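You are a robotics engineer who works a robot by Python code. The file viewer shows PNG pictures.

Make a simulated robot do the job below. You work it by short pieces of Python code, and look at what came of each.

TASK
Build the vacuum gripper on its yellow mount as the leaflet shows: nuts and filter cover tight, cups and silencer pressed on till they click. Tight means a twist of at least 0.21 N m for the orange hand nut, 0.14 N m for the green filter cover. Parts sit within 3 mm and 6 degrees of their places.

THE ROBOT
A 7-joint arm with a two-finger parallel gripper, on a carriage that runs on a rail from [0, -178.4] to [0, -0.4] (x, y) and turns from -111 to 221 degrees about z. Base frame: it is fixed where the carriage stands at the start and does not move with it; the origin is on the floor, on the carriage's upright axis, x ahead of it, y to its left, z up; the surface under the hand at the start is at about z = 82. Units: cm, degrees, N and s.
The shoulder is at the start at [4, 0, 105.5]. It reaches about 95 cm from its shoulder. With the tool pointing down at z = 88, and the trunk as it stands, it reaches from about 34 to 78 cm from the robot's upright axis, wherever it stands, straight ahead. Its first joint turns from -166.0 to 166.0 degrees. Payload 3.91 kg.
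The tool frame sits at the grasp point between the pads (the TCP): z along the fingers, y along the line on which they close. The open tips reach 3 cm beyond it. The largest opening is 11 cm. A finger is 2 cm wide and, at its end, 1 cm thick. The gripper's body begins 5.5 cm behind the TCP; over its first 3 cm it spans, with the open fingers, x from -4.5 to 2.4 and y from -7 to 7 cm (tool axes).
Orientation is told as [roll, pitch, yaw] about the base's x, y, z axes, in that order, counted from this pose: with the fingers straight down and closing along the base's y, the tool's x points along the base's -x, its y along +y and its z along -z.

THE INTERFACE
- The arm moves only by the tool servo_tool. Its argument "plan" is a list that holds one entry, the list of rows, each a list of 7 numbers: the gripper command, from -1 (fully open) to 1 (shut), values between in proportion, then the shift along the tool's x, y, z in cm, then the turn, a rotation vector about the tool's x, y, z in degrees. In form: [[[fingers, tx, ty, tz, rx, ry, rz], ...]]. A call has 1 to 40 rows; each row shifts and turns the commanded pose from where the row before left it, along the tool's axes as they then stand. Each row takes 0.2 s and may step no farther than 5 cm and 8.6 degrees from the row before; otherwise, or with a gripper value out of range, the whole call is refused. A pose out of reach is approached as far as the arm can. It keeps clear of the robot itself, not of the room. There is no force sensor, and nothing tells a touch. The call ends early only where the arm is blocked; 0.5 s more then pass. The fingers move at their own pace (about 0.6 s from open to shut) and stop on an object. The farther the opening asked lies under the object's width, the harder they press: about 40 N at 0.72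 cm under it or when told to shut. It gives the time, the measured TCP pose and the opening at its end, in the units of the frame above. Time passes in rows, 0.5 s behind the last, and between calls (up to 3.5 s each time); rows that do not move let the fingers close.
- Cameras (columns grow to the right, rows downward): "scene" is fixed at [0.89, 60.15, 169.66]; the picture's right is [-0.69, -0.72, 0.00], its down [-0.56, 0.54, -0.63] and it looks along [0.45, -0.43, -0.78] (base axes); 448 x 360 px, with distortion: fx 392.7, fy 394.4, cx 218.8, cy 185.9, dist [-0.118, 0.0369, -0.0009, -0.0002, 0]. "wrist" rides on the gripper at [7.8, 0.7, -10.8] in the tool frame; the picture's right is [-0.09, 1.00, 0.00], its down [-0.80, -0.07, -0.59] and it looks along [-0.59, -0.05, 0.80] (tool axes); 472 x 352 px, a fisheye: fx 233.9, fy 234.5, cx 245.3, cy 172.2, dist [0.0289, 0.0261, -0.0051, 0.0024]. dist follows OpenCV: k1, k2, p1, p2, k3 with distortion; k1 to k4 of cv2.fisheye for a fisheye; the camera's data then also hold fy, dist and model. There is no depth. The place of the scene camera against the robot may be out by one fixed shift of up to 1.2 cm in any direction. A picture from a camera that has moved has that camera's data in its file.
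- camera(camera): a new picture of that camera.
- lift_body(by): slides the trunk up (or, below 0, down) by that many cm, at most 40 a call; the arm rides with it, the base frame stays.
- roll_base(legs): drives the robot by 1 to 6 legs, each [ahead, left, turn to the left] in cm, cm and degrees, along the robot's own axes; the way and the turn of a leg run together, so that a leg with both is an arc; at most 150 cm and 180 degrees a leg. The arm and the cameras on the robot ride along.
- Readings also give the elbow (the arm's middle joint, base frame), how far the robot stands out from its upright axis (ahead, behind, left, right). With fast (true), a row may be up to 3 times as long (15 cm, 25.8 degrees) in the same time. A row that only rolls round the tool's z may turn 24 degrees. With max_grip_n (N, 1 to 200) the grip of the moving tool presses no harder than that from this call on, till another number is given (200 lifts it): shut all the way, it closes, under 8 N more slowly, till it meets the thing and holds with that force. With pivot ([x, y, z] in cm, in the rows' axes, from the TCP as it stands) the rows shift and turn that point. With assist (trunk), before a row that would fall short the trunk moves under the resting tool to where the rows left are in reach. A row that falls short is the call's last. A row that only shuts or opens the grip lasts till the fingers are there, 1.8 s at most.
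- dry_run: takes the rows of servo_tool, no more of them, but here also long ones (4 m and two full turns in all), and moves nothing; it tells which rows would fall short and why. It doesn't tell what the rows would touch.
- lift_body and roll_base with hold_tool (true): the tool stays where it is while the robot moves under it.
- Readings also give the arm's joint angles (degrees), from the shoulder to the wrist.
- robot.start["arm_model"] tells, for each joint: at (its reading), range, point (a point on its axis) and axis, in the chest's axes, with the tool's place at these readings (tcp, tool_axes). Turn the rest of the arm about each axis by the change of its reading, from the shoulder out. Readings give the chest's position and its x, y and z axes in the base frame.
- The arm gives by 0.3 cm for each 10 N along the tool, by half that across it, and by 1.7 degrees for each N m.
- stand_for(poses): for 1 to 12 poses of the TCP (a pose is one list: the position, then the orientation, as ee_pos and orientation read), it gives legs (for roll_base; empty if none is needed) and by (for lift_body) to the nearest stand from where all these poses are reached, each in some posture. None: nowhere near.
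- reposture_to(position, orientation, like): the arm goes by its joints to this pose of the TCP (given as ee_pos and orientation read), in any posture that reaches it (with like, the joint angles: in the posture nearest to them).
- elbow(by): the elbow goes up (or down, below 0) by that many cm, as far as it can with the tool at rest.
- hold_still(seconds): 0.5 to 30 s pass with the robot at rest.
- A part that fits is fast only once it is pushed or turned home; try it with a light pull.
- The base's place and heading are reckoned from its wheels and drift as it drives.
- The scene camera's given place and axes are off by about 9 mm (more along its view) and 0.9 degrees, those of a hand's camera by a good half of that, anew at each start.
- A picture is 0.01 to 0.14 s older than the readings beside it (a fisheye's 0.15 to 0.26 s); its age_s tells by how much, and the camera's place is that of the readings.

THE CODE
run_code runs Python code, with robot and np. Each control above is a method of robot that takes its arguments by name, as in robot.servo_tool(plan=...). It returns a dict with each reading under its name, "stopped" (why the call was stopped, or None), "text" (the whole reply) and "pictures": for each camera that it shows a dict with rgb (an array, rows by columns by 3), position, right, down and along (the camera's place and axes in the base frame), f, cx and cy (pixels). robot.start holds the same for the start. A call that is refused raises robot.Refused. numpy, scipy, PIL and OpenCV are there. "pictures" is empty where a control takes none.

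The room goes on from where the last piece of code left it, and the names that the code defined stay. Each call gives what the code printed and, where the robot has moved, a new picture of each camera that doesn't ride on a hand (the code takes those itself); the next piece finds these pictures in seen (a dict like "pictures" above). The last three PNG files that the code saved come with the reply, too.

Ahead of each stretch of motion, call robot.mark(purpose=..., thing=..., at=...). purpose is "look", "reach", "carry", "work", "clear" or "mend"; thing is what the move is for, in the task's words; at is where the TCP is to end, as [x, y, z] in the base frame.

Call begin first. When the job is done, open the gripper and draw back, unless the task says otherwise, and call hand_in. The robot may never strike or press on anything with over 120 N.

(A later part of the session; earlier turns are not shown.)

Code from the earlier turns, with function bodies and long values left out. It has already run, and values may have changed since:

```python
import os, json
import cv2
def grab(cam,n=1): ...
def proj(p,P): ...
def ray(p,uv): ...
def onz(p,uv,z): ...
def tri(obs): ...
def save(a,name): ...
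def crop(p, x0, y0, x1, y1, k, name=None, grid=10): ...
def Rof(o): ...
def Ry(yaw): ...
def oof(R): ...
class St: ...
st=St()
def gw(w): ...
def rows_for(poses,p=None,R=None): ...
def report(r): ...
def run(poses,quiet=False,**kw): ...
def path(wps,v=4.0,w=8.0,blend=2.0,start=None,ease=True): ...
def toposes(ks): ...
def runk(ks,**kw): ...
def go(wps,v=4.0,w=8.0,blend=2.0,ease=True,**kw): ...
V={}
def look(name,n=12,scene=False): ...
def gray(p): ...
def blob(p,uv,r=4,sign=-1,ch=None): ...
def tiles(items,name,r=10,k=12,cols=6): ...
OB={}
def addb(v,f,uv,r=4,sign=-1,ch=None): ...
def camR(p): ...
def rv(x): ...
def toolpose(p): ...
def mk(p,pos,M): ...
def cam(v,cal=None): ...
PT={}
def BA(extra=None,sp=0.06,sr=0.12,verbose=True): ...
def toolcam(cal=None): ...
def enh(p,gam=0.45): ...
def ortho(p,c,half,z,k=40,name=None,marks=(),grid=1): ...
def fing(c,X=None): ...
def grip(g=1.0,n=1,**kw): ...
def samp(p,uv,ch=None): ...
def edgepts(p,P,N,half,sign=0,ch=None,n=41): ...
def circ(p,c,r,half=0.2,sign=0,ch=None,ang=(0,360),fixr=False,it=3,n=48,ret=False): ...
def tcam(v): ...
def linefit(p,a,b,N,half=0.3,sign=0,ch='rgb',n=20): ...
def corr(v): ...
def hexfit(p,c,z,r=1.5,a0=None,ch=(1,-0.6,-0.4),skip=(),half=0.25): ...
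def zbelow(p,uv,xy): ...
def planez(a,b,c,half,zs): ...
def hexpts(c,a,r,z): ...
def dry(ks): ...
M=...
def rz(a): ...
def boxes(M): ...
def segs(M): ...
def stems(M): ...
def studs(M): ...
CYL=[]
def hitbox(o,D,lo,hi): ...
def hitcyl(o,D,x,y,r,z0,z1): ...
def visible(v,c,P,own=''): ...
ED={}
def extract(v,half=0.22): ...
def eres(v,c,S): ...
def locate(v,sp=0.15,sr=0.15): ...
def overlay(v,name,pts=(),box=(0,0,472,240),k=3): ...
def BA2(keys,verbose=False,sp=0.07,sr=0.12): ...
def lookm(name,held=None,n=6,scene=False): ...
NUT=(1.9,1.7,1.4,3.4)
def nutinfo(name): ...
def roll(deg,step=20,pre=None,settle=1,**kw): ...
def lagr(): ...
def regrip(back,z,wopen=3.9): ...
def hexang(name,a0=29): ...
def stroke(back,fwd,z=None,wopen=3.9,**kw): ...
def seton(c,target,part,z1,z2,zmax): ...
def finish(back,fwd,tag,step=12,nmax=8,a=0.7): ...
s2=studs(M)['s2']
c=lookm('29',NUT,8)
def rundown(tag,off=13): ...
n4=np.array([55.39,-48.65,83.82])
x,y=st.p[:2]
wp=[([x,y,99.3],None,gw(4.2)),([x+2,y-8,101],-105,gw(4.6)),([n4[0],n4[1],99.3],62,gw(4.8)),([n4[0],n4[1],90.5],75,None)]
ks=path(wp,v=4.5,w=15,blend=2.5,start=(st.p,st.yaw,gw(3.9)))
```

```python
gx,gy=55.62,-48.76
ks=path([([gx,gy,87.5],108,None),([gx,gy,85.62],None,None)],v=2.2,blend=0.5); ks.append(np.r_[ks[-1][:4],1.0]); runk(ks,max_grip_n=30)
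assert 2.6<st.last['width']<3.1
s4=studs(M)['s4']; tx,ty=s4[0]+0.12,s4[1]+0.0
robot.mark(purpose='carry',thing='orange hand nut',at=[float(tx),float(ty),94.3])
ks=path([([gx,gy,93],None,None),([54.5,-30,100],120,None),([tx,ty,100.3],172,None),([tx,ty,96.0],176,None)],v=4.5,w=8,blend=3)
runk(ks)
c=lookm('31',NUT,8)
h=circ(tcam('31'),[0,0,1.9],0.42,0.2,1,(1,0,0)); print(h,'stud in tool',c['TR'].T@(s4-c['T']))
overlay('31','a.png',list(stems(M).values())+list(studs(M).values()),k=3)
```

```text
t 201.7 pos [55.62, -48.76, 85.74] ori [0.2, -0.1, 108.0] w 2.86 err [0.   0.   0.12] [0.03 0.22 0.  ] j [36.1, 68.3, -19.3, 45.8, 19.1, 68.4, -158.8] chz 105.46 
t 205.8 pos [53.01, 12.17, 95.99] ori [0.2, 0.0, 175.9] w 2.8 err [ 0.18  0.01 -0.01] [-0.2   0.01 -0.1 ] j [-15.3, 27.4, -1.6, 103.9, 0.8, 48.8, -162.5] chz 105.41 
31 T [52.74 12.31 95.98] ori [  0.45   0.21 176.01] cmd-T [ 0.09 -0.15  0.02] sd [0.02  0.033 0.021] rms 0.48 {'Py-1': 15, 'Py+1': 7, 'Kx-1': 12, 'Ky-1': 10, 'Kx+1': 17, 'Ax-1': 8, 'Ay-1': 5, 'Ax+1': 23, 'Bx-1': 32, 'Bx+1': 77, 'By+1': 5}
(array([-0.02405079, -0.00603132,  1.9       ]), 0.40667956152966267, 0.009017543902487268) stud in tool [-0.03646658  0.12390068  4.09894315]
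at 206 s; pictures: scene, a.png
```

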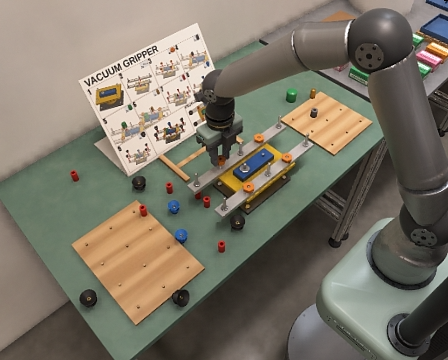

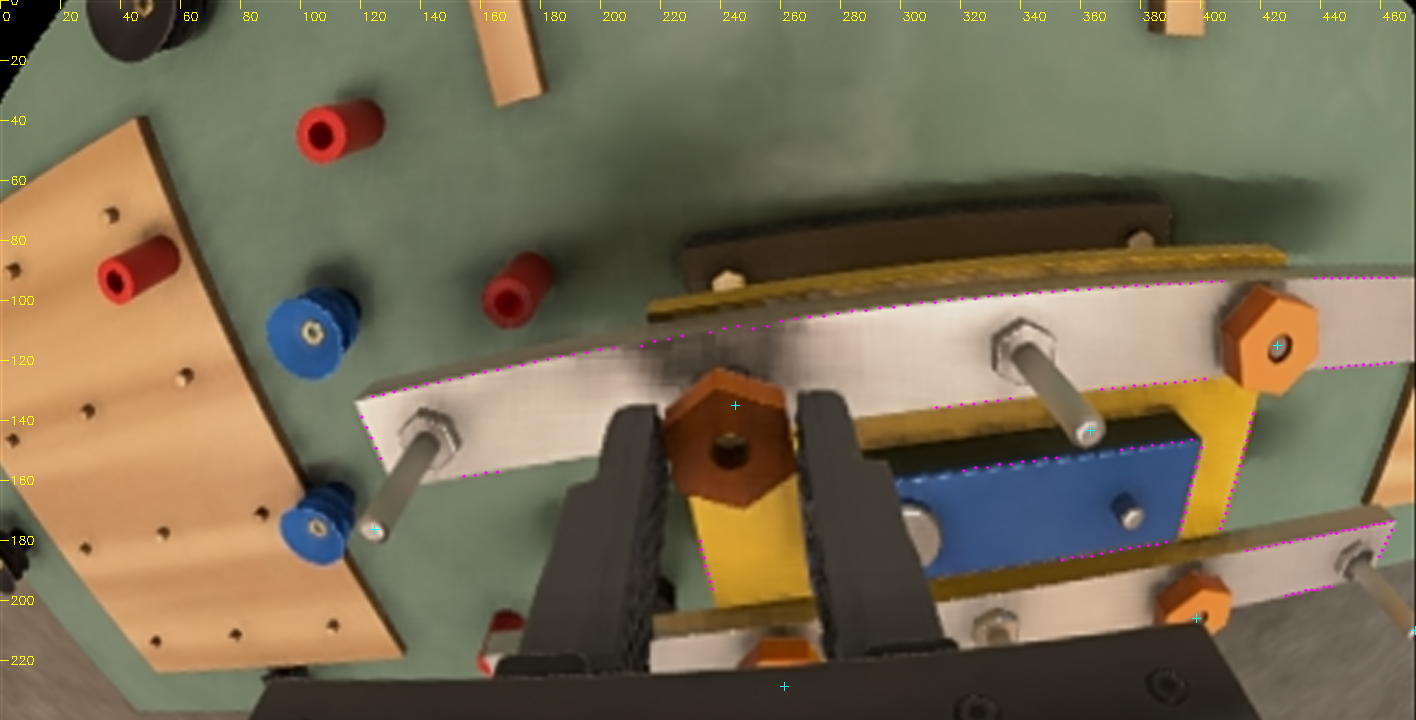

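```python
seton(c,s4,np.array([0.0,0]),95.7,94.0,94.7)
robot.mark(purpose='work',thing='orange hand nut',at=[float(st.p[0]),float(st.p[1]),93.9])
rundown('w')
os.rename('b.png','c.png')
if lagr()<0.7: finish(225,205,'x',step=10,a=0.85)
```

```text
t 206.9 pos [52.72, 12.2, 94.47] ori [0.1, -0.1, 175.9] w 2.8 err [-0.06  0.16  0.47] [-0.09  0.11 -0.1 ] j [-15.0, 28.8, -1.3, 104.7, 0.8, 46.6, -162.5] chz 105.43 
t 210.5 pos [52.77, 12.17, 94.41] ori [-0.3, 0.2, -138.6] w 2.8 err [-0.01  0.13  0.56] [0.36 0.05 0.4 ] j [-62.0, 53.1, -71.3, 105.0, 56.1, 66.4, 109.2] chz 105.44 
   lag 0.4 hex 21.9
t 218.3 pos [52.75, 12.21, 93.91] ori [-0.2, 0.3, -139.1] w 2.8 err [-0.03  0.17  0.06] [ 0.35 -0.1  -0.1 ] j [-62.1, 53.7, -71.3, 105.1, 56.9, 66.2, 109.4] chz 105.47 
   lag -0.1 hex 40.0
t 226.1 pos [52.71, 12.18, 93.9] ori [-0.2, 0.3, -139.1] w 2.8 err [-0.07  0.14  0.05] [ 0.35 -0.1  -0.1 ] j [-62.2, 53.7, -71.4, 105.3, 57.0, 66.2, 109.3] chz 105.42 
   lag -0.1 hex 53.4
t 234.0 pos [52.69, 12.13, 93.84] ori [-0.2, 0.2, -139.1] w 2.8 err [-0.09  0.09 -0.01] [ 0.28 -0.02 -0.1 ] j [-62.1, 53.6, -71.3, 105.1, 56.6, 66.4, 109.4] chz 105.38 
   lag -0.1 hex 6.9
t 240.6 pos [52.81, 12.24, 93.94] ori [-0.3, 0.0, -118.1] w 2.81 err [0.03 0.2  0.09] [0.14 0.26 0.9 ] j [-60.9, 51.2, -68.4, 104.9, 53.7, 64.3, 90.4] chz 105.48 
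   turned 205 lag 0.9 w 2.81
at 241 s; pictures: scene, c.png, b.png
```

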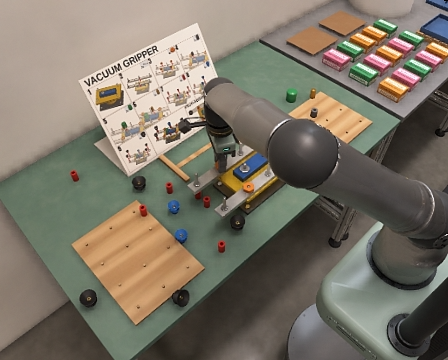

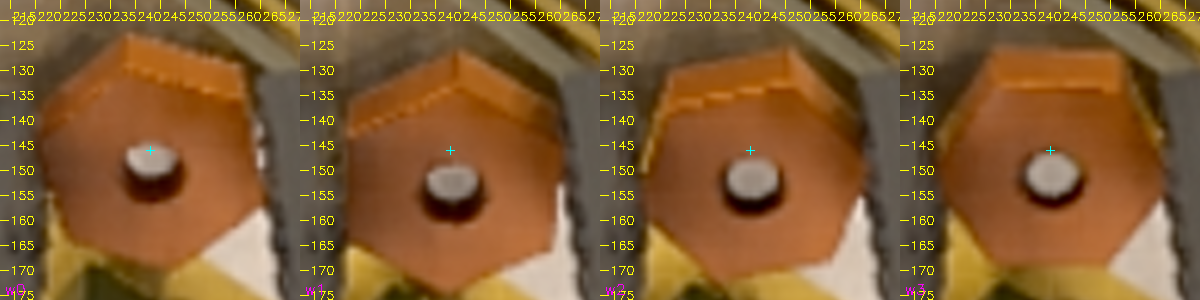

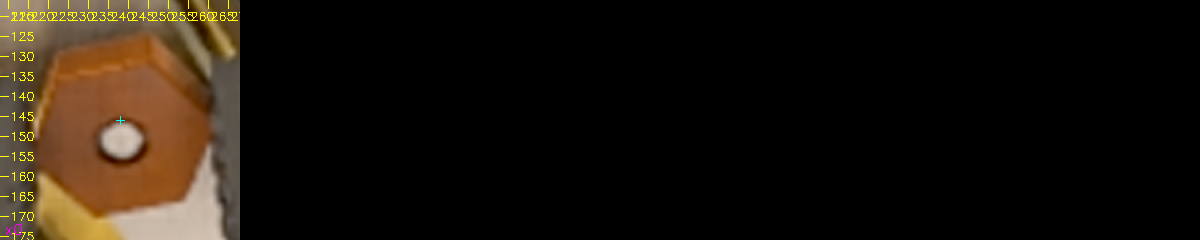

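```python
roll(-5,step=5,settle=0); print('lag',lagr())
CYL.append((52.7,12.15,1.85,90.6,92.1))
x,y=st.p[:2]
robot.mark(purpose='clear',thing='orange hand nut',at=[float(x),float(y),99.3])
grip(gw(3.9)); print('lag',lagr())
F=np.array([52.83,-30.76,85.77])
robot.mark(purpose='reach',thing='filter',at=[52.83,-30.76,87.1])
go([([x,y,99.8],None,None),([F[0],F[1]+6,100],-35,gw(4.2)),([F[0],F[1],97],-22,None),([F[0],F[1],93.0],-20,None)],v=4.5,blend=2.5)
p=look('32',10,True); print(corr('32'))
crop(V['32'],100,30,400,230,5,'a.png',10)
```

```text
t 241.3 pos [52.8, 12.22, 93.94] ori [-0.1, 0.2, -123.0] w 2.81 err [0.02 0.18 0.09] [ 0.22 -0.03  1.  ] j [-61.3, 51.7, -69.1, 105.1, 54.5, 64.6, 94.8] chz 105.48 
lag 1.0
t 241.9 pos [52.76, 12.01, 94.02] ori [-0.1, 0.2, -124.0] w 3.88 err [-0.02 -0.03  0.17] [ 0.22 -0.03  0.  ] j [-61.1, 51.8, -69.3, 105.1, 54.6, 64.7, 95.5] chz 105.47 
lag 0.0
t 245.7 pos [52.78, -30.71, 93.26] ori [-0.1, -0.1, -19.9] w 4.21 err [-0.05  0.05  0.26] [-0.13 -0.06  0.1 ] j [3.9, 46.9, -43.5, 88.6, 35.9, 59.1, -37.3] chz 105.51 
[ 0.10471019  0.07151807 -0.13704547]
at 246 s; pictures: scene, a.png
```

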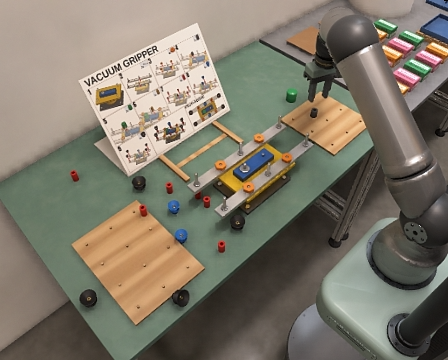

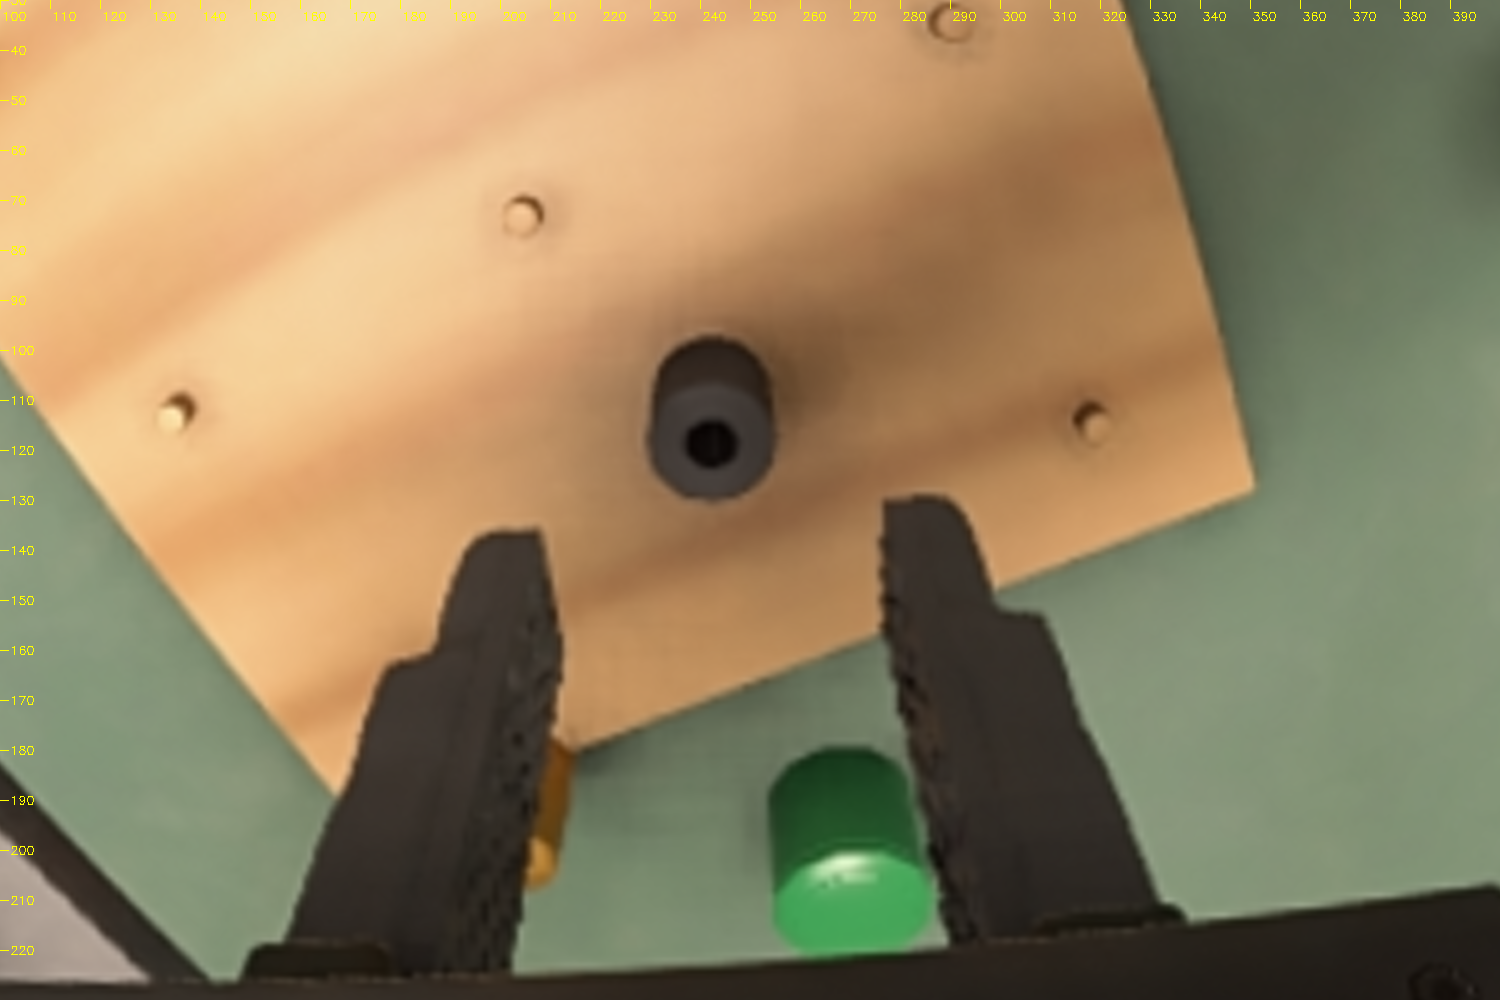

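```python
c=cam('32')
uv=blob(V['32'],(242.3,118.6),8,-1); 
print(tri([(cam('25'),(396,199.3)),(cam('0'),(123.7,146.8)),(cam('S0'),(314.2,109.4)),(c,uv)]))
for z in (85.5,85.75): print(circ(c,onz(c,uv,z)[0],0.45,0.2,1),circ(c,onz(c,uv,z)[0],1.1,0.2,0,'rgb',ang=(-130,90)))
for z in (82.9,83.1,83.3): print(circ(c,np.r_[onz(c,uv,85.7)[0][:2],z],1.1,0.25,1,ang=(100,220),fixr=True))
print('board corner',tri([(c,(351.2,127.7)),(cam('25'),(377.5,79.5)),(cam('1'),(132.3,60.5))]), tri([(c,(351.2,127.7)),(cam('27'),(404.5,158))]))
c29=cam('29'); print(PT['post'],[circ(c29,[47.45,8.29,z],1.3,0.25,-1) for z in (91.3,91.5,91.7)])
c11=cam('11'); print([circ(c11,[47.45,8.29,z],1.3,0.25,-1,ang=(-130,20)) for z in (91.3,91.5,91.7)])
tiles([('11',V['11'],(95,143)),('6',V['6'],(450,180)),('14',V['14'],(404,148))],'a.png',r=22,k=12,cols=3)
```

```text
(array([ 52.87992835, -30.9256909 ,  85.63903744]), [array([ 0.3, -0.2]), array([-0.6,  0.6]), array([0.1, 0.4]), array([ 1. , -0.6])])
(array([ 52.96655495, -31.05286139,  85.5       ]), 0.4437464227529807, 0.006272884446626298) (array([ 52.92723808, -31.03966981,  85.5       ]), 1.1273379003875255, 0.007982114033803)
(array([ 52.86741896, -31.00453439,  85.75      ]), 0.4371867027501607, 0.005571943405282748) (array([ 52.82654652, -30.99179912,  85.75      ]), 1.1140501956411573, 0.009296441019228996)
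(array([ 52.98955827, -31.07824083,  82.9       ]), 1.1, 0.010124402877230043)
(array([ 52.93093806, -31.0485776 ,  83.1       ]), 1.1, 0.011351444455388049)
(array([ 52.87197327, -31.01909874,  83.3       ]), 1.1, 0.011929413682039258)
board corner (array([ 59.00466   , -21.47418748,  82.8400614 ]), [array([-1.3, -3.7]), array([-1.3,  2.7]), array([-1.7,  3.6])]) (array([ 49.49215009, -19.79294223,  93.28582115]), [array([ 66.3, -81.7]), array([ 51.4, -40.8])])
[47.44843762  8.29307745 93.25913652] [(array([47.39414608,  8.24152131, 91.3       ]), 1.2720331375057583, 0.009121009692258375), (array([47.42659849,  8.27895017, 91.5       ]), 1.255788960878648, 0.008741901112888195), (array([47.45925284,  8.31663078, 91.7       ]), 1.239489053834242, 0.008559892218788834)]
[(array([47.60466245,  8.47609417, 91.3       ]), 1.258784812310195, 0.018178640490012943), (array([47.63832908,  8.23417503, 91.5       ]), 1.1972796507054078, 0.019793019229529807), (array([47.65449269,  8.08240918, 91.7       ]), 1.2140384851850354, 0.01876654776719222)]
at 246 s; pictures: a.png
```

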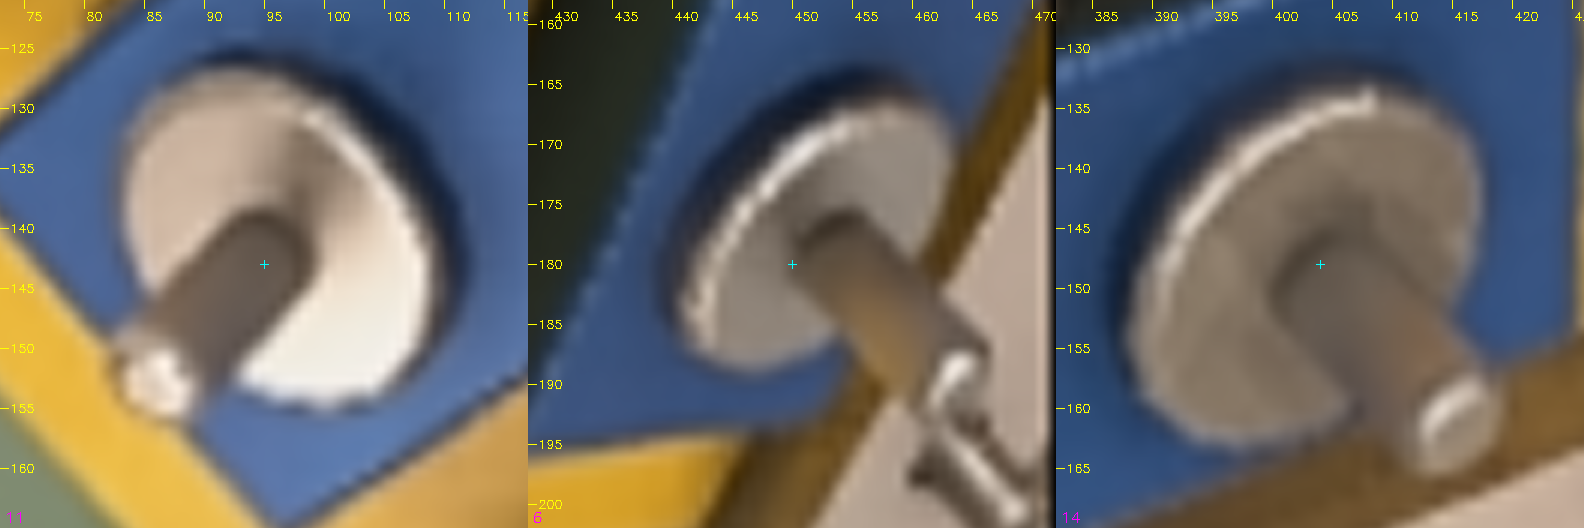

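```python
gx,gy=52.98,-30.95
ks=path([([gx,gy,86.95],None,None)],v=2.8); ks.append(np.r_[ks[-1][:4],1.0]); runk(ks,max_grip_n=15)
assert 2.0<st.last['width']<2.5
look('33',4)
post=PT['post'].copy(); tx,ty=post[0]+0.1,post[1]
robot.mark(purpose='carry',thing='filter',at=[float(tx),float(ty),95.5])
go([([gx,gy,96],None,None),([51,-19,101],None,None),([tx,ty,101],0,None),([tx,ty,97.9],None,None)],v=4.5,blend=3)
FIL=(1.4,1.4,1.1,4.1)
c=lookm('34',FIL,8)
c33=cam('33'); print('T33',c33['T'])
for z in (1.2,1.4): print(circ(tcam('34'),[0,0,z],0.44,0.2,1),circ(tcam('34'),[0,0,z],1.1,0.2,0,'rgb',ang=(130,230),fixr=True),circ(tcam('34'),[0,0,z+2.5],1.1,0.2,0,'rgb',ang=(-50,50),fixr=True))
print('post in tool',c['TR'].T@(post-c['T']))
overlay('34','a.png',list(stems(M).values())+list(studs(M).values())+[post,PT['sil']],k=3)
tiles([(v,enh(V[v],0.6),(243,146)) for v in ('33','34')],'b.png',r=34,k=7,cols=2)
```

```text
t 249.1 pos [53.06, -30.88, 87.18] ori [0.0, 0.0, -20.0] w 1.99 err [0.08 0.07 0.23] [0. 0. 0.] j [6.4, 51.8, -39.6, 89.2, 38.7, 53.3, -39.0] chz 105.51 
Traceback (most recent call last):
  File "code60", line 4, in <module>
    assert 2.0<st.last['width']<2.5
           ^^^^^^^^^^^^^^^^^^^^^^^^
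AssertionError
at 249 s; pictures: scene
```

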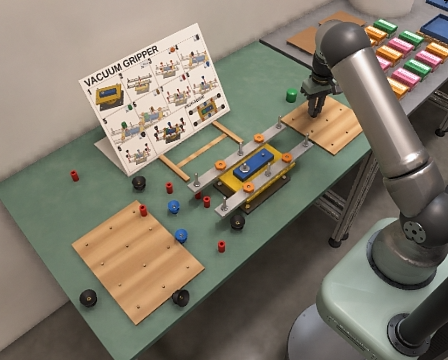

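```python
look('33',8)
crop(enh(V['33'],0.6),190,95,300,200,8,'a.png',10)
for z in (1.3,1.5): print(circ(tcam('33'),[0,0,z],0.44,0.2,1),circ(tcam('33'),[0,0,z],1.1,0.2,0,'rgb',ang=(130,230),fixr=True),circ(tcam('33'),[0,0,z+2.5],1.1,0.2,0,'rgb',ang=(-50,50),fixr=True))
print(cam('33')['T'])
```

```text
(array([0.10288924, 0.00787281, 1.3       ]), 0.45630238657492256, 0.004576743260881699) (array([0.11140673, 0.00309814, 1.3       ]), 1.1, 0.007950947321939128) (array([0.08723619, 0.00778568, 3.8       ]), 1.1, 0.0040257452442867825)
(array([-0.02388177, -0.00357858,  1.5       ]), 0.46397743675147485, 0.004494462155040624) (array([-0.03683841, -0.00941117,  1.5       ]), 1.1, 0.006406237795217984) (array([-1.68120732e-03, -1.30109269e-03,  4.00000000e+00]), 1.1, 0.0035149197948578514)
[ 52.86332084 -30.91957292  87.05169513]
at 249 s; pictures: a.png
```

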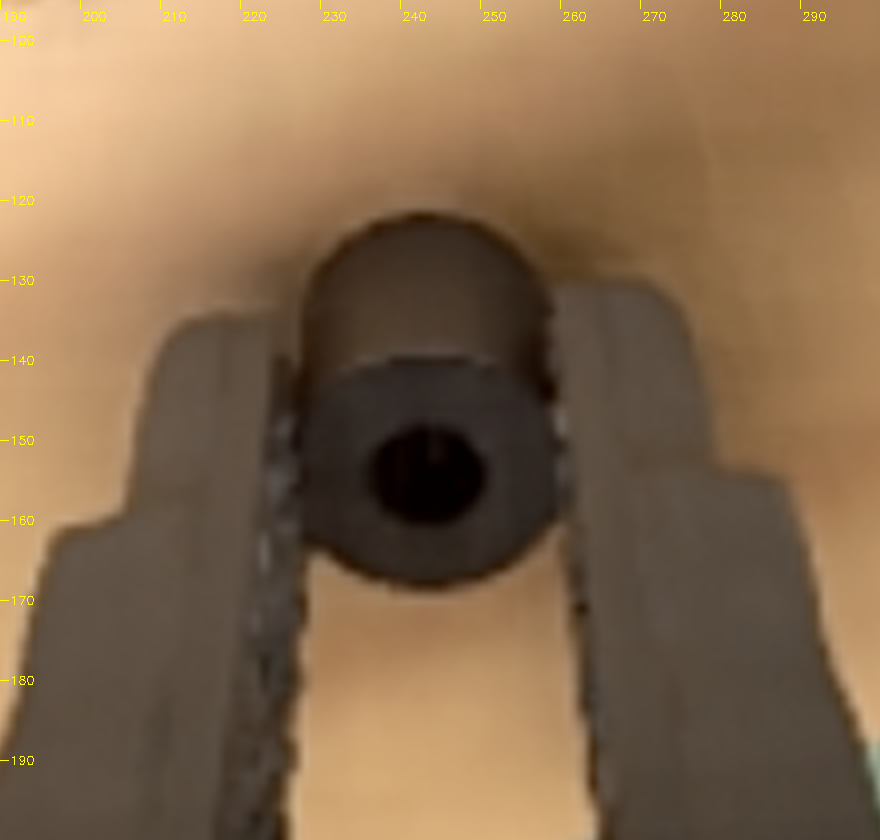

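```python
post=PT['post'].copy(); tx,ty=post[0]+0.1,post[1]
robot.mark(purpose='carry',thing='filter',at=[float(tx),float(ty),95.5])
go([([gx,gy,97],None,None),([51,-21,101.3],None,None),([tx,ty,101.3],0,None),([tx,ty,97.9],None,None)],v=4.5,blend=3)
FIL=(1.4,1.4,1.1,4.1)
c=lookm('34',FIL,8)
for z in (1.45,): print(circ(tcam('34'),[0,0,z],0.44,0.2,1),circ(tcam('34'),[0,0,z+2.5],1.1,0.2,0,'rgb',ang=(-50,50),fixr=True))
print('post in tool',c['TR'].T@(post-c['T']))
overlay('34','a.png',list(stems(M).values())+list(studs(M).values())+[post,PT['sil']],k=3)
```

```text
t 252.4 pos [47.56, 8.39, 98.13] ori [0.1, -0.2, 0.1] w 1.99 err [0.01 0.1  0.23] [ 0.1 -0.2  0.1] j [-48.3, 24.0, -45.1, 115.0, 22.4, 49.6, -9.3] chz 105.48 
34 T [47.55  8.32 98.08] ori [ 0.17 -0.52  0.06] cmd-T [ 0.   -0.02 -0.18] sd [0.02  0.02  0.015] rms 0.58 {'Py-1': 18, 'Py+1': 20, 'Kx-1': 34, 'Ky-1': 10, 'Kx+1': 15, 'Ky+1': 6, 'Ax+1': 76, 'Ay+1': 3, 'Bx-1': 57, 'By-1': 5, 'Bx+1': 40, 'By+1': 6}
(array([5.80433398e-04, 8.06313035e-04, 1.45000000e+00]), 0.4632592819557548, 0.006596052482502279) (array([0.02810556, 0.00879889, 3.95      ]), 1.1, 0.006512854089654296)
post in tool [ 0.14029996 -0.03861879  4.81767632]
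at 252 s; pictures: scene, a.png
```

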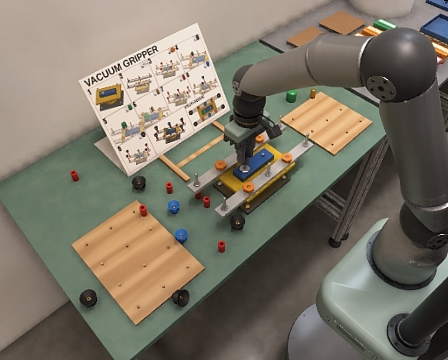

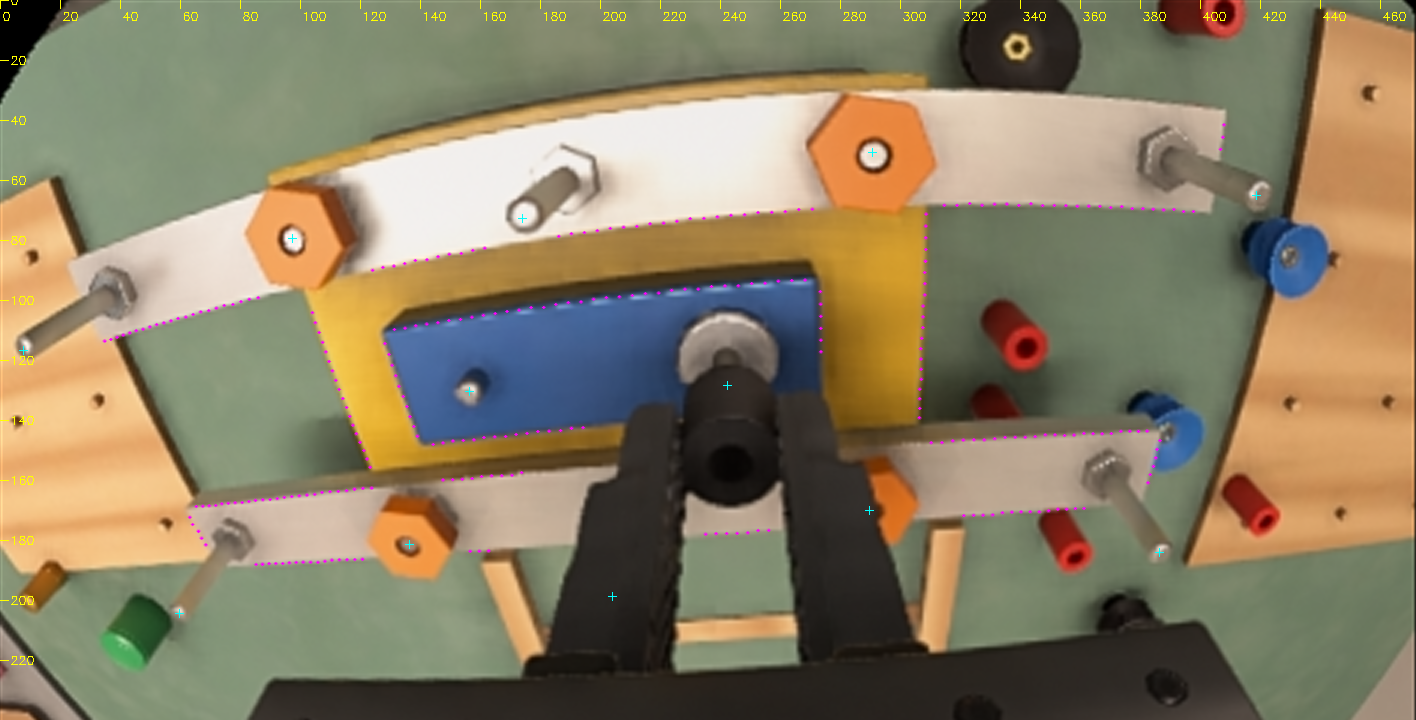

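```python
keep={'0','1','2','4','5','6','7','8','9','11','25','27','28','29','31','34'}
for v in list(ED):
    if v not in keep: del ED[v]
for v in ['6','7','8','9','11']: ED[v]={k:e for k,e in ED[v].items() if k[0] in 'PK'}
for v in ['25','27']: ED[v]={k:e for k,e in ED[v].items() if k[0] in 'PKA'}
for v in ('7','8','11'): OB.pop((v,'Am2'),None)
PT.pop('Am2',None)
tips={('34','tAr'):(8,115.3),('34','tAm'):(174.7,71.5),('34','tAl'):(420,64.5),('34','tBr'):(59.3,203.7),('34','tBl'):(387,183.7),
('31','tBl'):(125,176.7),('31','tBm'):(363,144),('29','tAl'):(122.3,170.7),('29','tAm'):(360.3,144),('29','tBl'):(62.7,16),('28','tAr'):(274.7,170),('25','tBr'):(201,167.5),('27','tBr'):(377.3,117.7),('27','tBm'):(146.3,190),
('34','sil'):(156.3,131),('29','sil'):(396.3,53.3),('31','sil'):(377.3,172.7),('29','post'):(299.7,58.3),('34','s1'):(97.5,80),('34','s2'):(291.2,51.7),('34','s3'):(136.2,181.7),('28','s1'):(79.3,137.5),('29','s1'):(425.2,119.6),('31','s3'):(426.3,115.8)}
tiles([(f'{v}:{f}',V[v],uv) for (v,f),uv in tips.items()],'a.png',r=8,k=12,cols=8)
for k,uv in tips.items():
    if k not in [('25','tBr'),('27','tBr'),('27','tBm')]: OB[k]=np.array(uv,float)
BA2(list(M),False,sp=0.1,sr=0.17)
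for f in ['s1','s2','s3','sil','post','tAr','tAm','tAl','tBl']: print(f,np.round(PT[f],2))
print({k:np.round(q,2).tolist() for k,q in stems(M).items()})
c=cam('34'); print(c['T'],oof(c['TR'])); post=PT['post'].copy(); print('post in tool',c['TR'].T@(post-c['T']))
print(circ(tcam('34'),[0,0,1.45],0.44,0.2,1),circ(tcam('34'),[0,0,3.95],1.1,0.2,0,'rgb',ang=(-50,50),fixr=True))
print('disc',circ(c,[47.45,8.29,91.6],1.25,0.2,-1,ang=(100,260),fixr=True))
```

```text
w [-0.073 -0.003 -0.004 -0.45  -0.302  0.128] sd [0.042 0.033 0.02  0.067 0.08  0.111]
{'cx': 47.44, 'cy': 4.71, 'psi': -0.19, 'phx': 6.99, 'phy': 9.49, 'pz': 89.39, 'khx': 1.93, 'khy': 6.14, 'kz': 91.17, 'kx': 0.0, 'ky': 0.02, 'ax': 42.29, 'ay': 4.71, 'apsi': 0.19, 'bx': 52.6, 'by': 4.67, 'bpsi': -0.19, 'bhx': 1.5, 'bhy': 18.0, 'bz': 90.58}
s1 [42.21 -2.78 91.94]
s2 [42.27 12.3  91.68]
s3 [52.63 -2.82 91.91]
sil [47.44  1.11 91.96]
post [47.44  8.33 93.31]
tAr [ 42.3  -11.37  94.87]
tAm [42.27  4.75 94.95]
tAl [42.25 20.7  94.98]
tBl [52.62 20.67 94.93]
{'Ar': [42.34, -11.29, 94.95], 'Am': [42.29, 4.71, 94.95], 'Al': [42.24, 20.7, 94.95], 'Br': [52.55, -11.33, 94.95], 'Bm': [52.6, 4.67, 94.95], 'Bl': [52.65, 20.67, 94.95]}
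[47.50251425  8.36042442 98.06303886] [ 0.10396119 -0.24459381  0.27819588]
post in tool [ 0.08715756 -0.03989166  4.7508324 ]
(array([-0.0418618 ,  0.02104322,  1.45      ]), 0.462663910418226, 0.005890680294911604) (array([-0.0130615 ,  0.02843594,  3.95      ]), 1.1, 0.007097071801844046)
disc (array([47.38816155,  8.33559942, 91.6       ]), 1.25, 0.016852383105896873)
at 252 s; pictures: a.png
```

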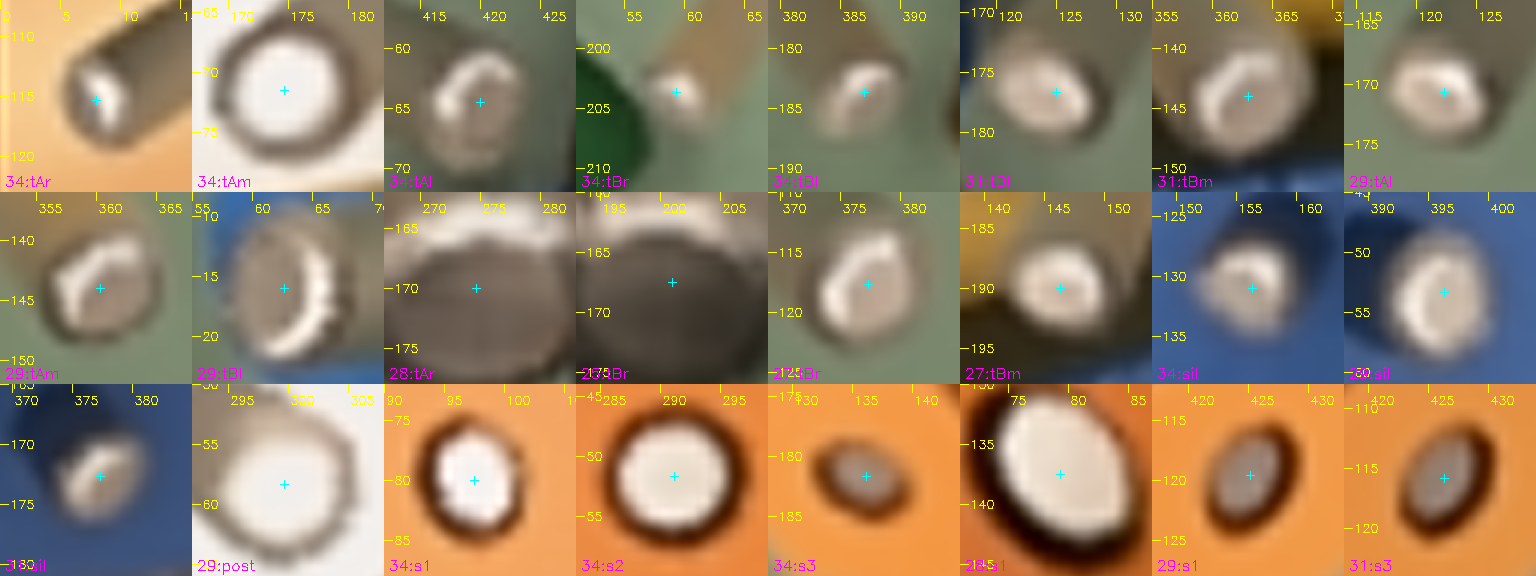

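```python
seton(c,post,np.array([-0.02,0.025]),97.5,95.35,96.0)
c=lookm('35',FIL,6)
print(circ(tcam('35'),[0,0,1.45],0.44,0.2,1),'post in tool',c['TR'].T@(post-c['T']))
crop(enh(V['35'],0.6),190,95,300,200,6,'a.png',10)
```

```text
t 253.7 pos [47.53, 8.13, 95.63] ori [-0.1, 0.0, 0.1] w 1.99 err [ 0.09 -0.1   0.28] [-0.1 -0.   0.1] j [-46.3, 26.4, -43.1, 116.2, 24.5, 46.6, -11.2] chz 105.48 
35 T [47.43  8.25 95.53] ori [-0.13  0.03  0.33] cmd-T [ 0.01 -0.02 -0.18] sd [0.012 0.016 0.011] rms 0.46 {'Py-1': 18, 'Py+1': 19, 'Kx-1': 34, 'Ky-1': 10, 'Kx+1': 10, 'Ax+1': 73, 'Ay+1': 3, 'Bx-1': 57, 'By-1': 4, 'By+1': 6}
(array([-0.02284286,  0.00344849,  1.45      ]), 0.44355116677449247, 0.01659364496221441) post in tool [-0.00603424  0.08333142  2.21870117]
at 254 s; pictures: scene, a.png
```

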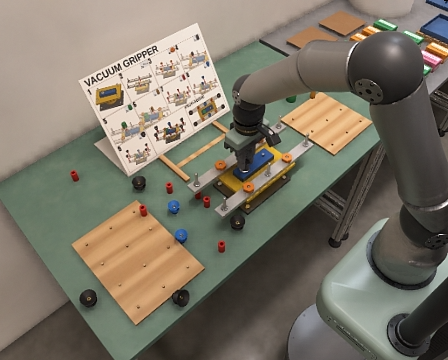

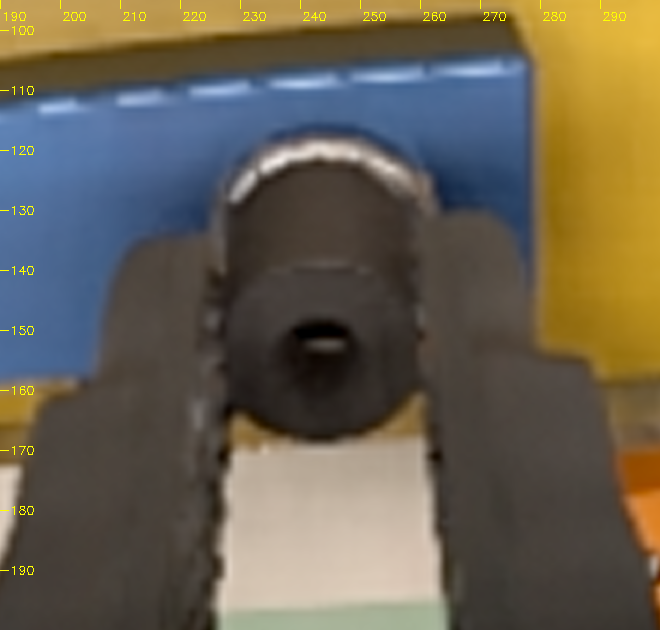

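```python
G=tri([(cam('1'),(57.5,63)),(cam('S25'),(292,92)),(cam('32'),(270.3,211)),(cam('34'),(42,215))]); print(G); G=G[0]
CYL.append((47.44,8.33,1.9,91.2,94.7))
x,y=st.p[:2]
robot.mark(purpose='clear',thing='filter',at=[float(x),float(y),99.8])
grip(gw(3.2),max_grip_n=200)
robot.mark(purpose='reach',thing='green filter cover',at=[float(G[0]),float(G[1]),86.5])
go([([x,y,100],None,None),([G[0],G[1]+3,100],65,gw(5.4)),([G[0],G[1],97],72,None),([G[0],G[1],93.0],75,None)],v=4.5,blend=2.5)
p=look('36',10,True); print(corr('36'))
crop(V['36'],100,0,400,200,5,'a.png',10)
```

```text
(array([ 64.24158875, -32.91525801,  85.40816115]), [array([-0.1, -0.2]), array([-0.2, -0.4]), array([-0.3, -2. ]), array([0. , 0.5])])
t 254.3 pos [47.54, 8.18, 95.49] ori [-0.1, 0.0, 0.1] w 3.21 err [ 0.1  -0.05  0.14] [-0.1 -0.   0.1] j [-46.2, 26.4, -43.0, 116.3, 24.6, 46.5, -11.3] chz 105.47 
t 257.7 pos [64.5, -32.94, 93.12] ori [0.1, -0.1, 75.0] w 5.39 err [ 0.26 -0.02  0.12] [0.12 0.07 0.  ] j [18.4, 58.8, -23.5, 54.0, 21.3, 71.0, -113.4] chz 105.51 
[-0.10912859  0.0358378  -0.25998974]
at 258 s; pictures: scene, a.png
```

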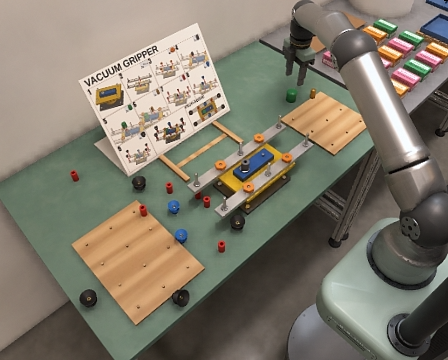

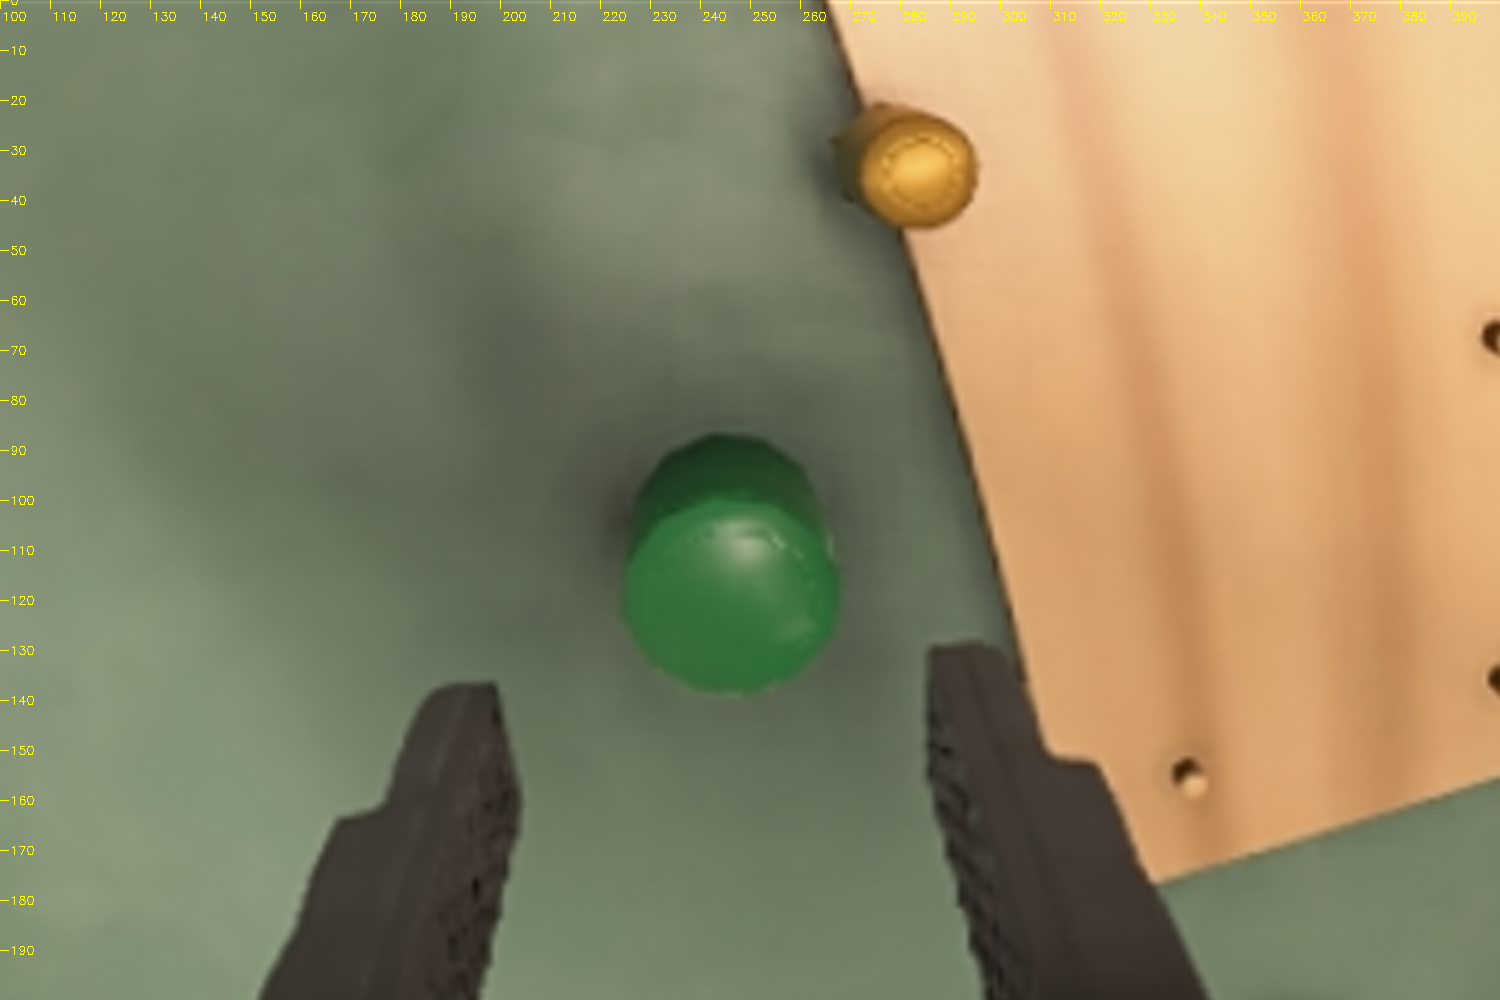

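```python
c=cam('36'); print(c['T'],st.p,st.last['ee_pos'])
for z in (85.3,85.6,85.9): print(z,circ(c,onz(c,(246,119),z)[0],1.8,0.25,-1,(-1,1.5,-0.5),ang=(-30,180)))
for r in (1.75,1.85): print('bottom',circ(c,np.r_[onz(c,(246,119),85.6)[0][:2],82.45],r,0.3,1,ang=(200,310),fixr=True))
SL=tri([(cam('25'),(465,192.5)),(cam('1'),(38.5,21.7)),(cam('S0'),(313.2,89.8)),(cam('0'),(105.5,175.5)),(c,(284.5,34))]); print(SL)
print(circ(c,onz(c,(284,34),86.1)[0],0.8,0.2,0,'rgb',ang=(90,270)))
tiles([('25',V['25'],(457,185)),('1',V['1'],(43,21)),('S',V['S36'],(312,94)),('32',V['32'],(268,200)),('1',V['1'],(63,61)),('34',V['34'],(45,210))],'a.png',r=22,k=10,cols=3)
```

```text
[ 64.35071734 -32.95109581  93.25998974] [ 64.24158875 -32.91525801  93.        ] [64.5, -32.94, 93.12]
85.3 (array([ 64.27943149, -32.27943338,  85.3       ]), 1.879231681168545, 0.017400891012804953)
85.6 (array([ 64.23987704, -32.40808821,  85.6       ]), 1.8510220191815245, 0.013516112274594705)
85.9 (array([ 64.19696833, -32.5365192 ,  85.9       ]), 1.820607163164534, 0.013310638790980489)
bottom (array([ 64.17114855, -32.66853021,  82.45      ]), 1.75, 0.013210422178717374)
bottom (array([ 64.19121777, -32.56012608,  82.45      ]), 1.85, 0.016784884277237455)
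(array([ 59.0940598 , -38.19216515,  86.32775072]), [array([ 1.1, -1.8]), array([-0.3, -0.5]), array([0.2, 0.1]), array([-0.1,  0.1]), array([1.6, 0.5])])
(array([ 59.23463364, -38.22974816,  86.1       ]), 0.8874255520821759, 0.007317207013135707)
at 258 s; pictures: a.png
```

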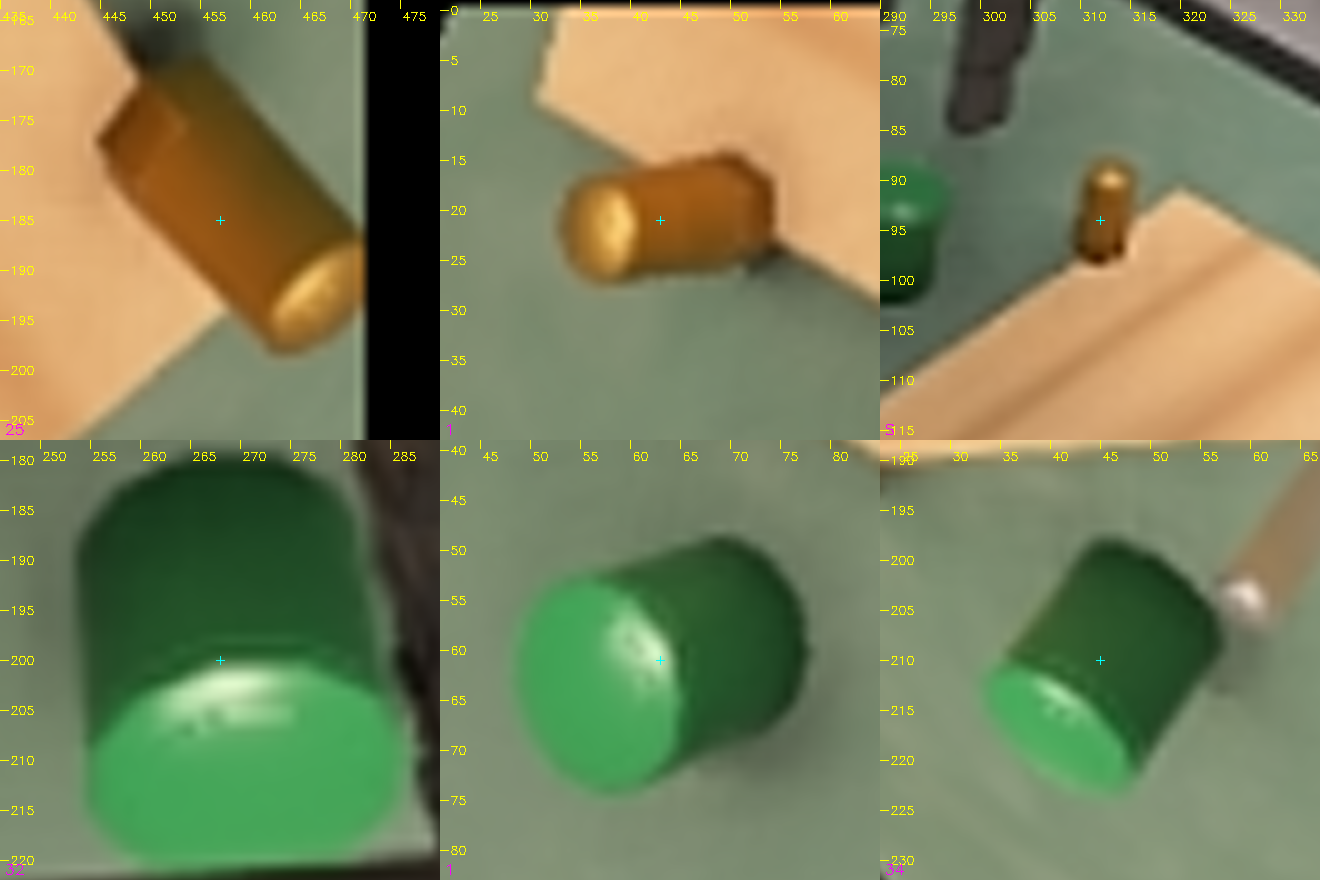

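```python
gx,gy=64.07,-32.56
ks=path([([gx,gy,90.5],None,None),([gx,gy,86.65],None,None)],v=2.8); ks.append(np.r_[ks[-1][:4],1.0]); runk(ks,max_grip_n=24)
look('37',4)
assert 3.1<st.last['width']<3.9
tx,ty=post[0]+0.08,post[1]-0.03
robot.mark(purpose='carry',thing='green filter cover',at=[float(tx),float(ty),95.6])
go([([gx,gy,96],None,None),([59,-21,102],108,None),([tx,ty,102],168,None),([tx,ty,99.3],172,None)],v=4.5,blend=3)
COV=(2.1,2.1,0.5,4.6)
CYL[-1]=(47.44,8.33,1.5,91.2,94.3)
c=lookm('38',COV,8)
print('T37',cam('37')['T'])
for z in (0.7,0.9): print(circ(tcam('38'),[0,0,z],1.8,0.2,-1,(-1,1.5,-0.5),ang=(130,230),fixr=True),circ(tcam('38'),[0,0,z+3.55],1.78,0.2,0,'rgb',ang=(-50,50),fixr=True))
print('post in tool',c['TR'].T@(post-c['T']))
overlay('38','a.png',list(stems(M).values())+list(studs(M).values())+[post,PT['sil']],k=3)
```

```text
t 260.0 pos [64.22, -32.6, 86.77] ori [0.1, -0.1, 74.9] w 3.55 err [ 0.15 -0.04  0.12] [ 0.12  0.07 -0.1 ] j [17.4, 62.7, -24.1, 57.5, 24.0, 64.2, -114.9] chz 105.57 
t 263.7 pos [47.54, 8.34, 99.45] ori [0.0, 0.0, 172.1] w 3.55 err [0.02 0.04 0.15] [0.  0.  0.1] j [-12.2, 17.0, -1.6, 114.2, 0.6, 48.7, -161.9] chz 105.52 
38 T [47.5   8.42 99.39] ori [ 6.0000e-02 -1.0000e-01  1.7227e+02] cmd-T [ 0.01 -0.12 -0.09] sd [0.027 0.022 0.018] rms 0.52 {'Py-1': 18, 'Py+1': 12, 'Kx-1': 15, 'Ky-1': 10, 'Kx+1': 34, 'Ax-1': 23, 'Ay-1': 5, 'Ax+1': 47, 'Ay+1': 5, 'Bx-1': 77}
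T37 [ 64.10966226 -32.43085644  86.7987231 ]
(array([ 0.22732048, -0.00117117,  0.7       ]), 1.8, 0.013497312687493213) (array([0.23219059, 0.08599819, 4.25      ]), 1.78, 0.022482108984418825)
(array([ 0.06025499, -0.03244801,  0.9       ]), 1.8, 0.01907275809894904) (array([0.15073015, 0.0538255 , 4.45      ]), 1.78, 0.02247536210294787)
post in tool [-0.04604052  0.08951787  6.07755531]
at 264 s; pictures: scene, a.png
```

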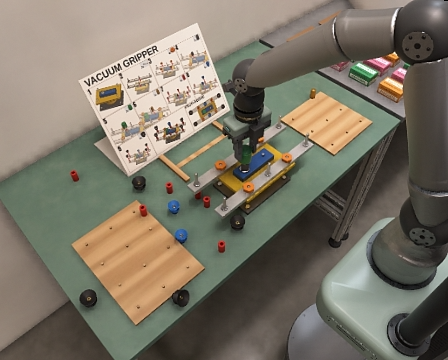

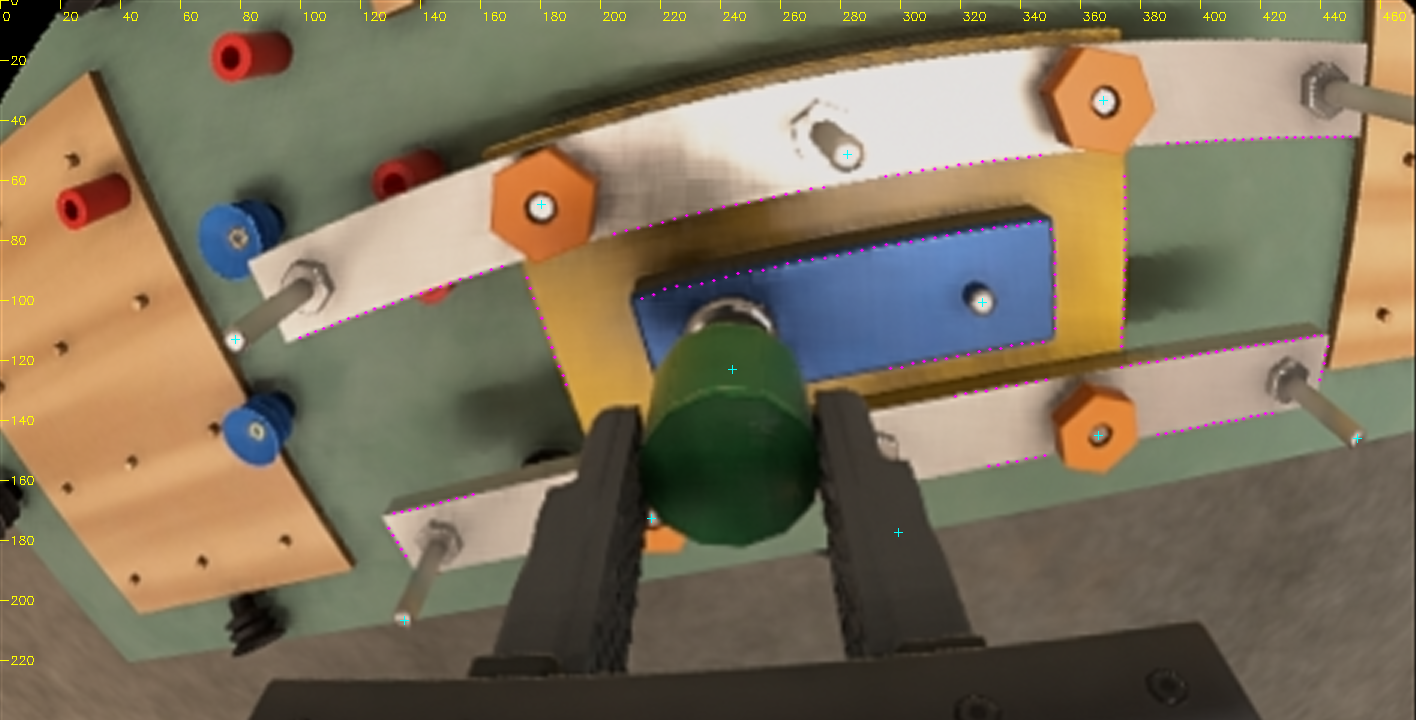

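```python
t=tcam('38')
def poly(cx,cy,z,R,ph,n=12): a=np.radians(ph+360/n*np.arange(n)); return np.stack([cx+R*np.cos(a),cy+R*np.sin(a),0*a+z],-1)
def draw(p,box,k,curves,name):
    o=crop(p,*box,k,None,10)
    for P,col in curves:
        q=((proj(p,P)-np.array(box[:2]))*k*16).astype(np.int32); cv2.polylines(o,[q],True,col,1,cv2.LINE_AA,4)
    if name: save(o,name)
    return o
a=draw(enh(t,0.6),(205,95,285,190),9,[(poly(0.17,0.02,0.8,1.84,10),(255,0,255)),(poly(0.17,0.02,4.35,1.84,10),(255,255,0))],None)
b=draw(enh(t,0.6),(205,95,285,190),9,[],None)
save(np.hstack([a,b]),'a.png')
```

```text
at 264 s; pictures: a.png
```

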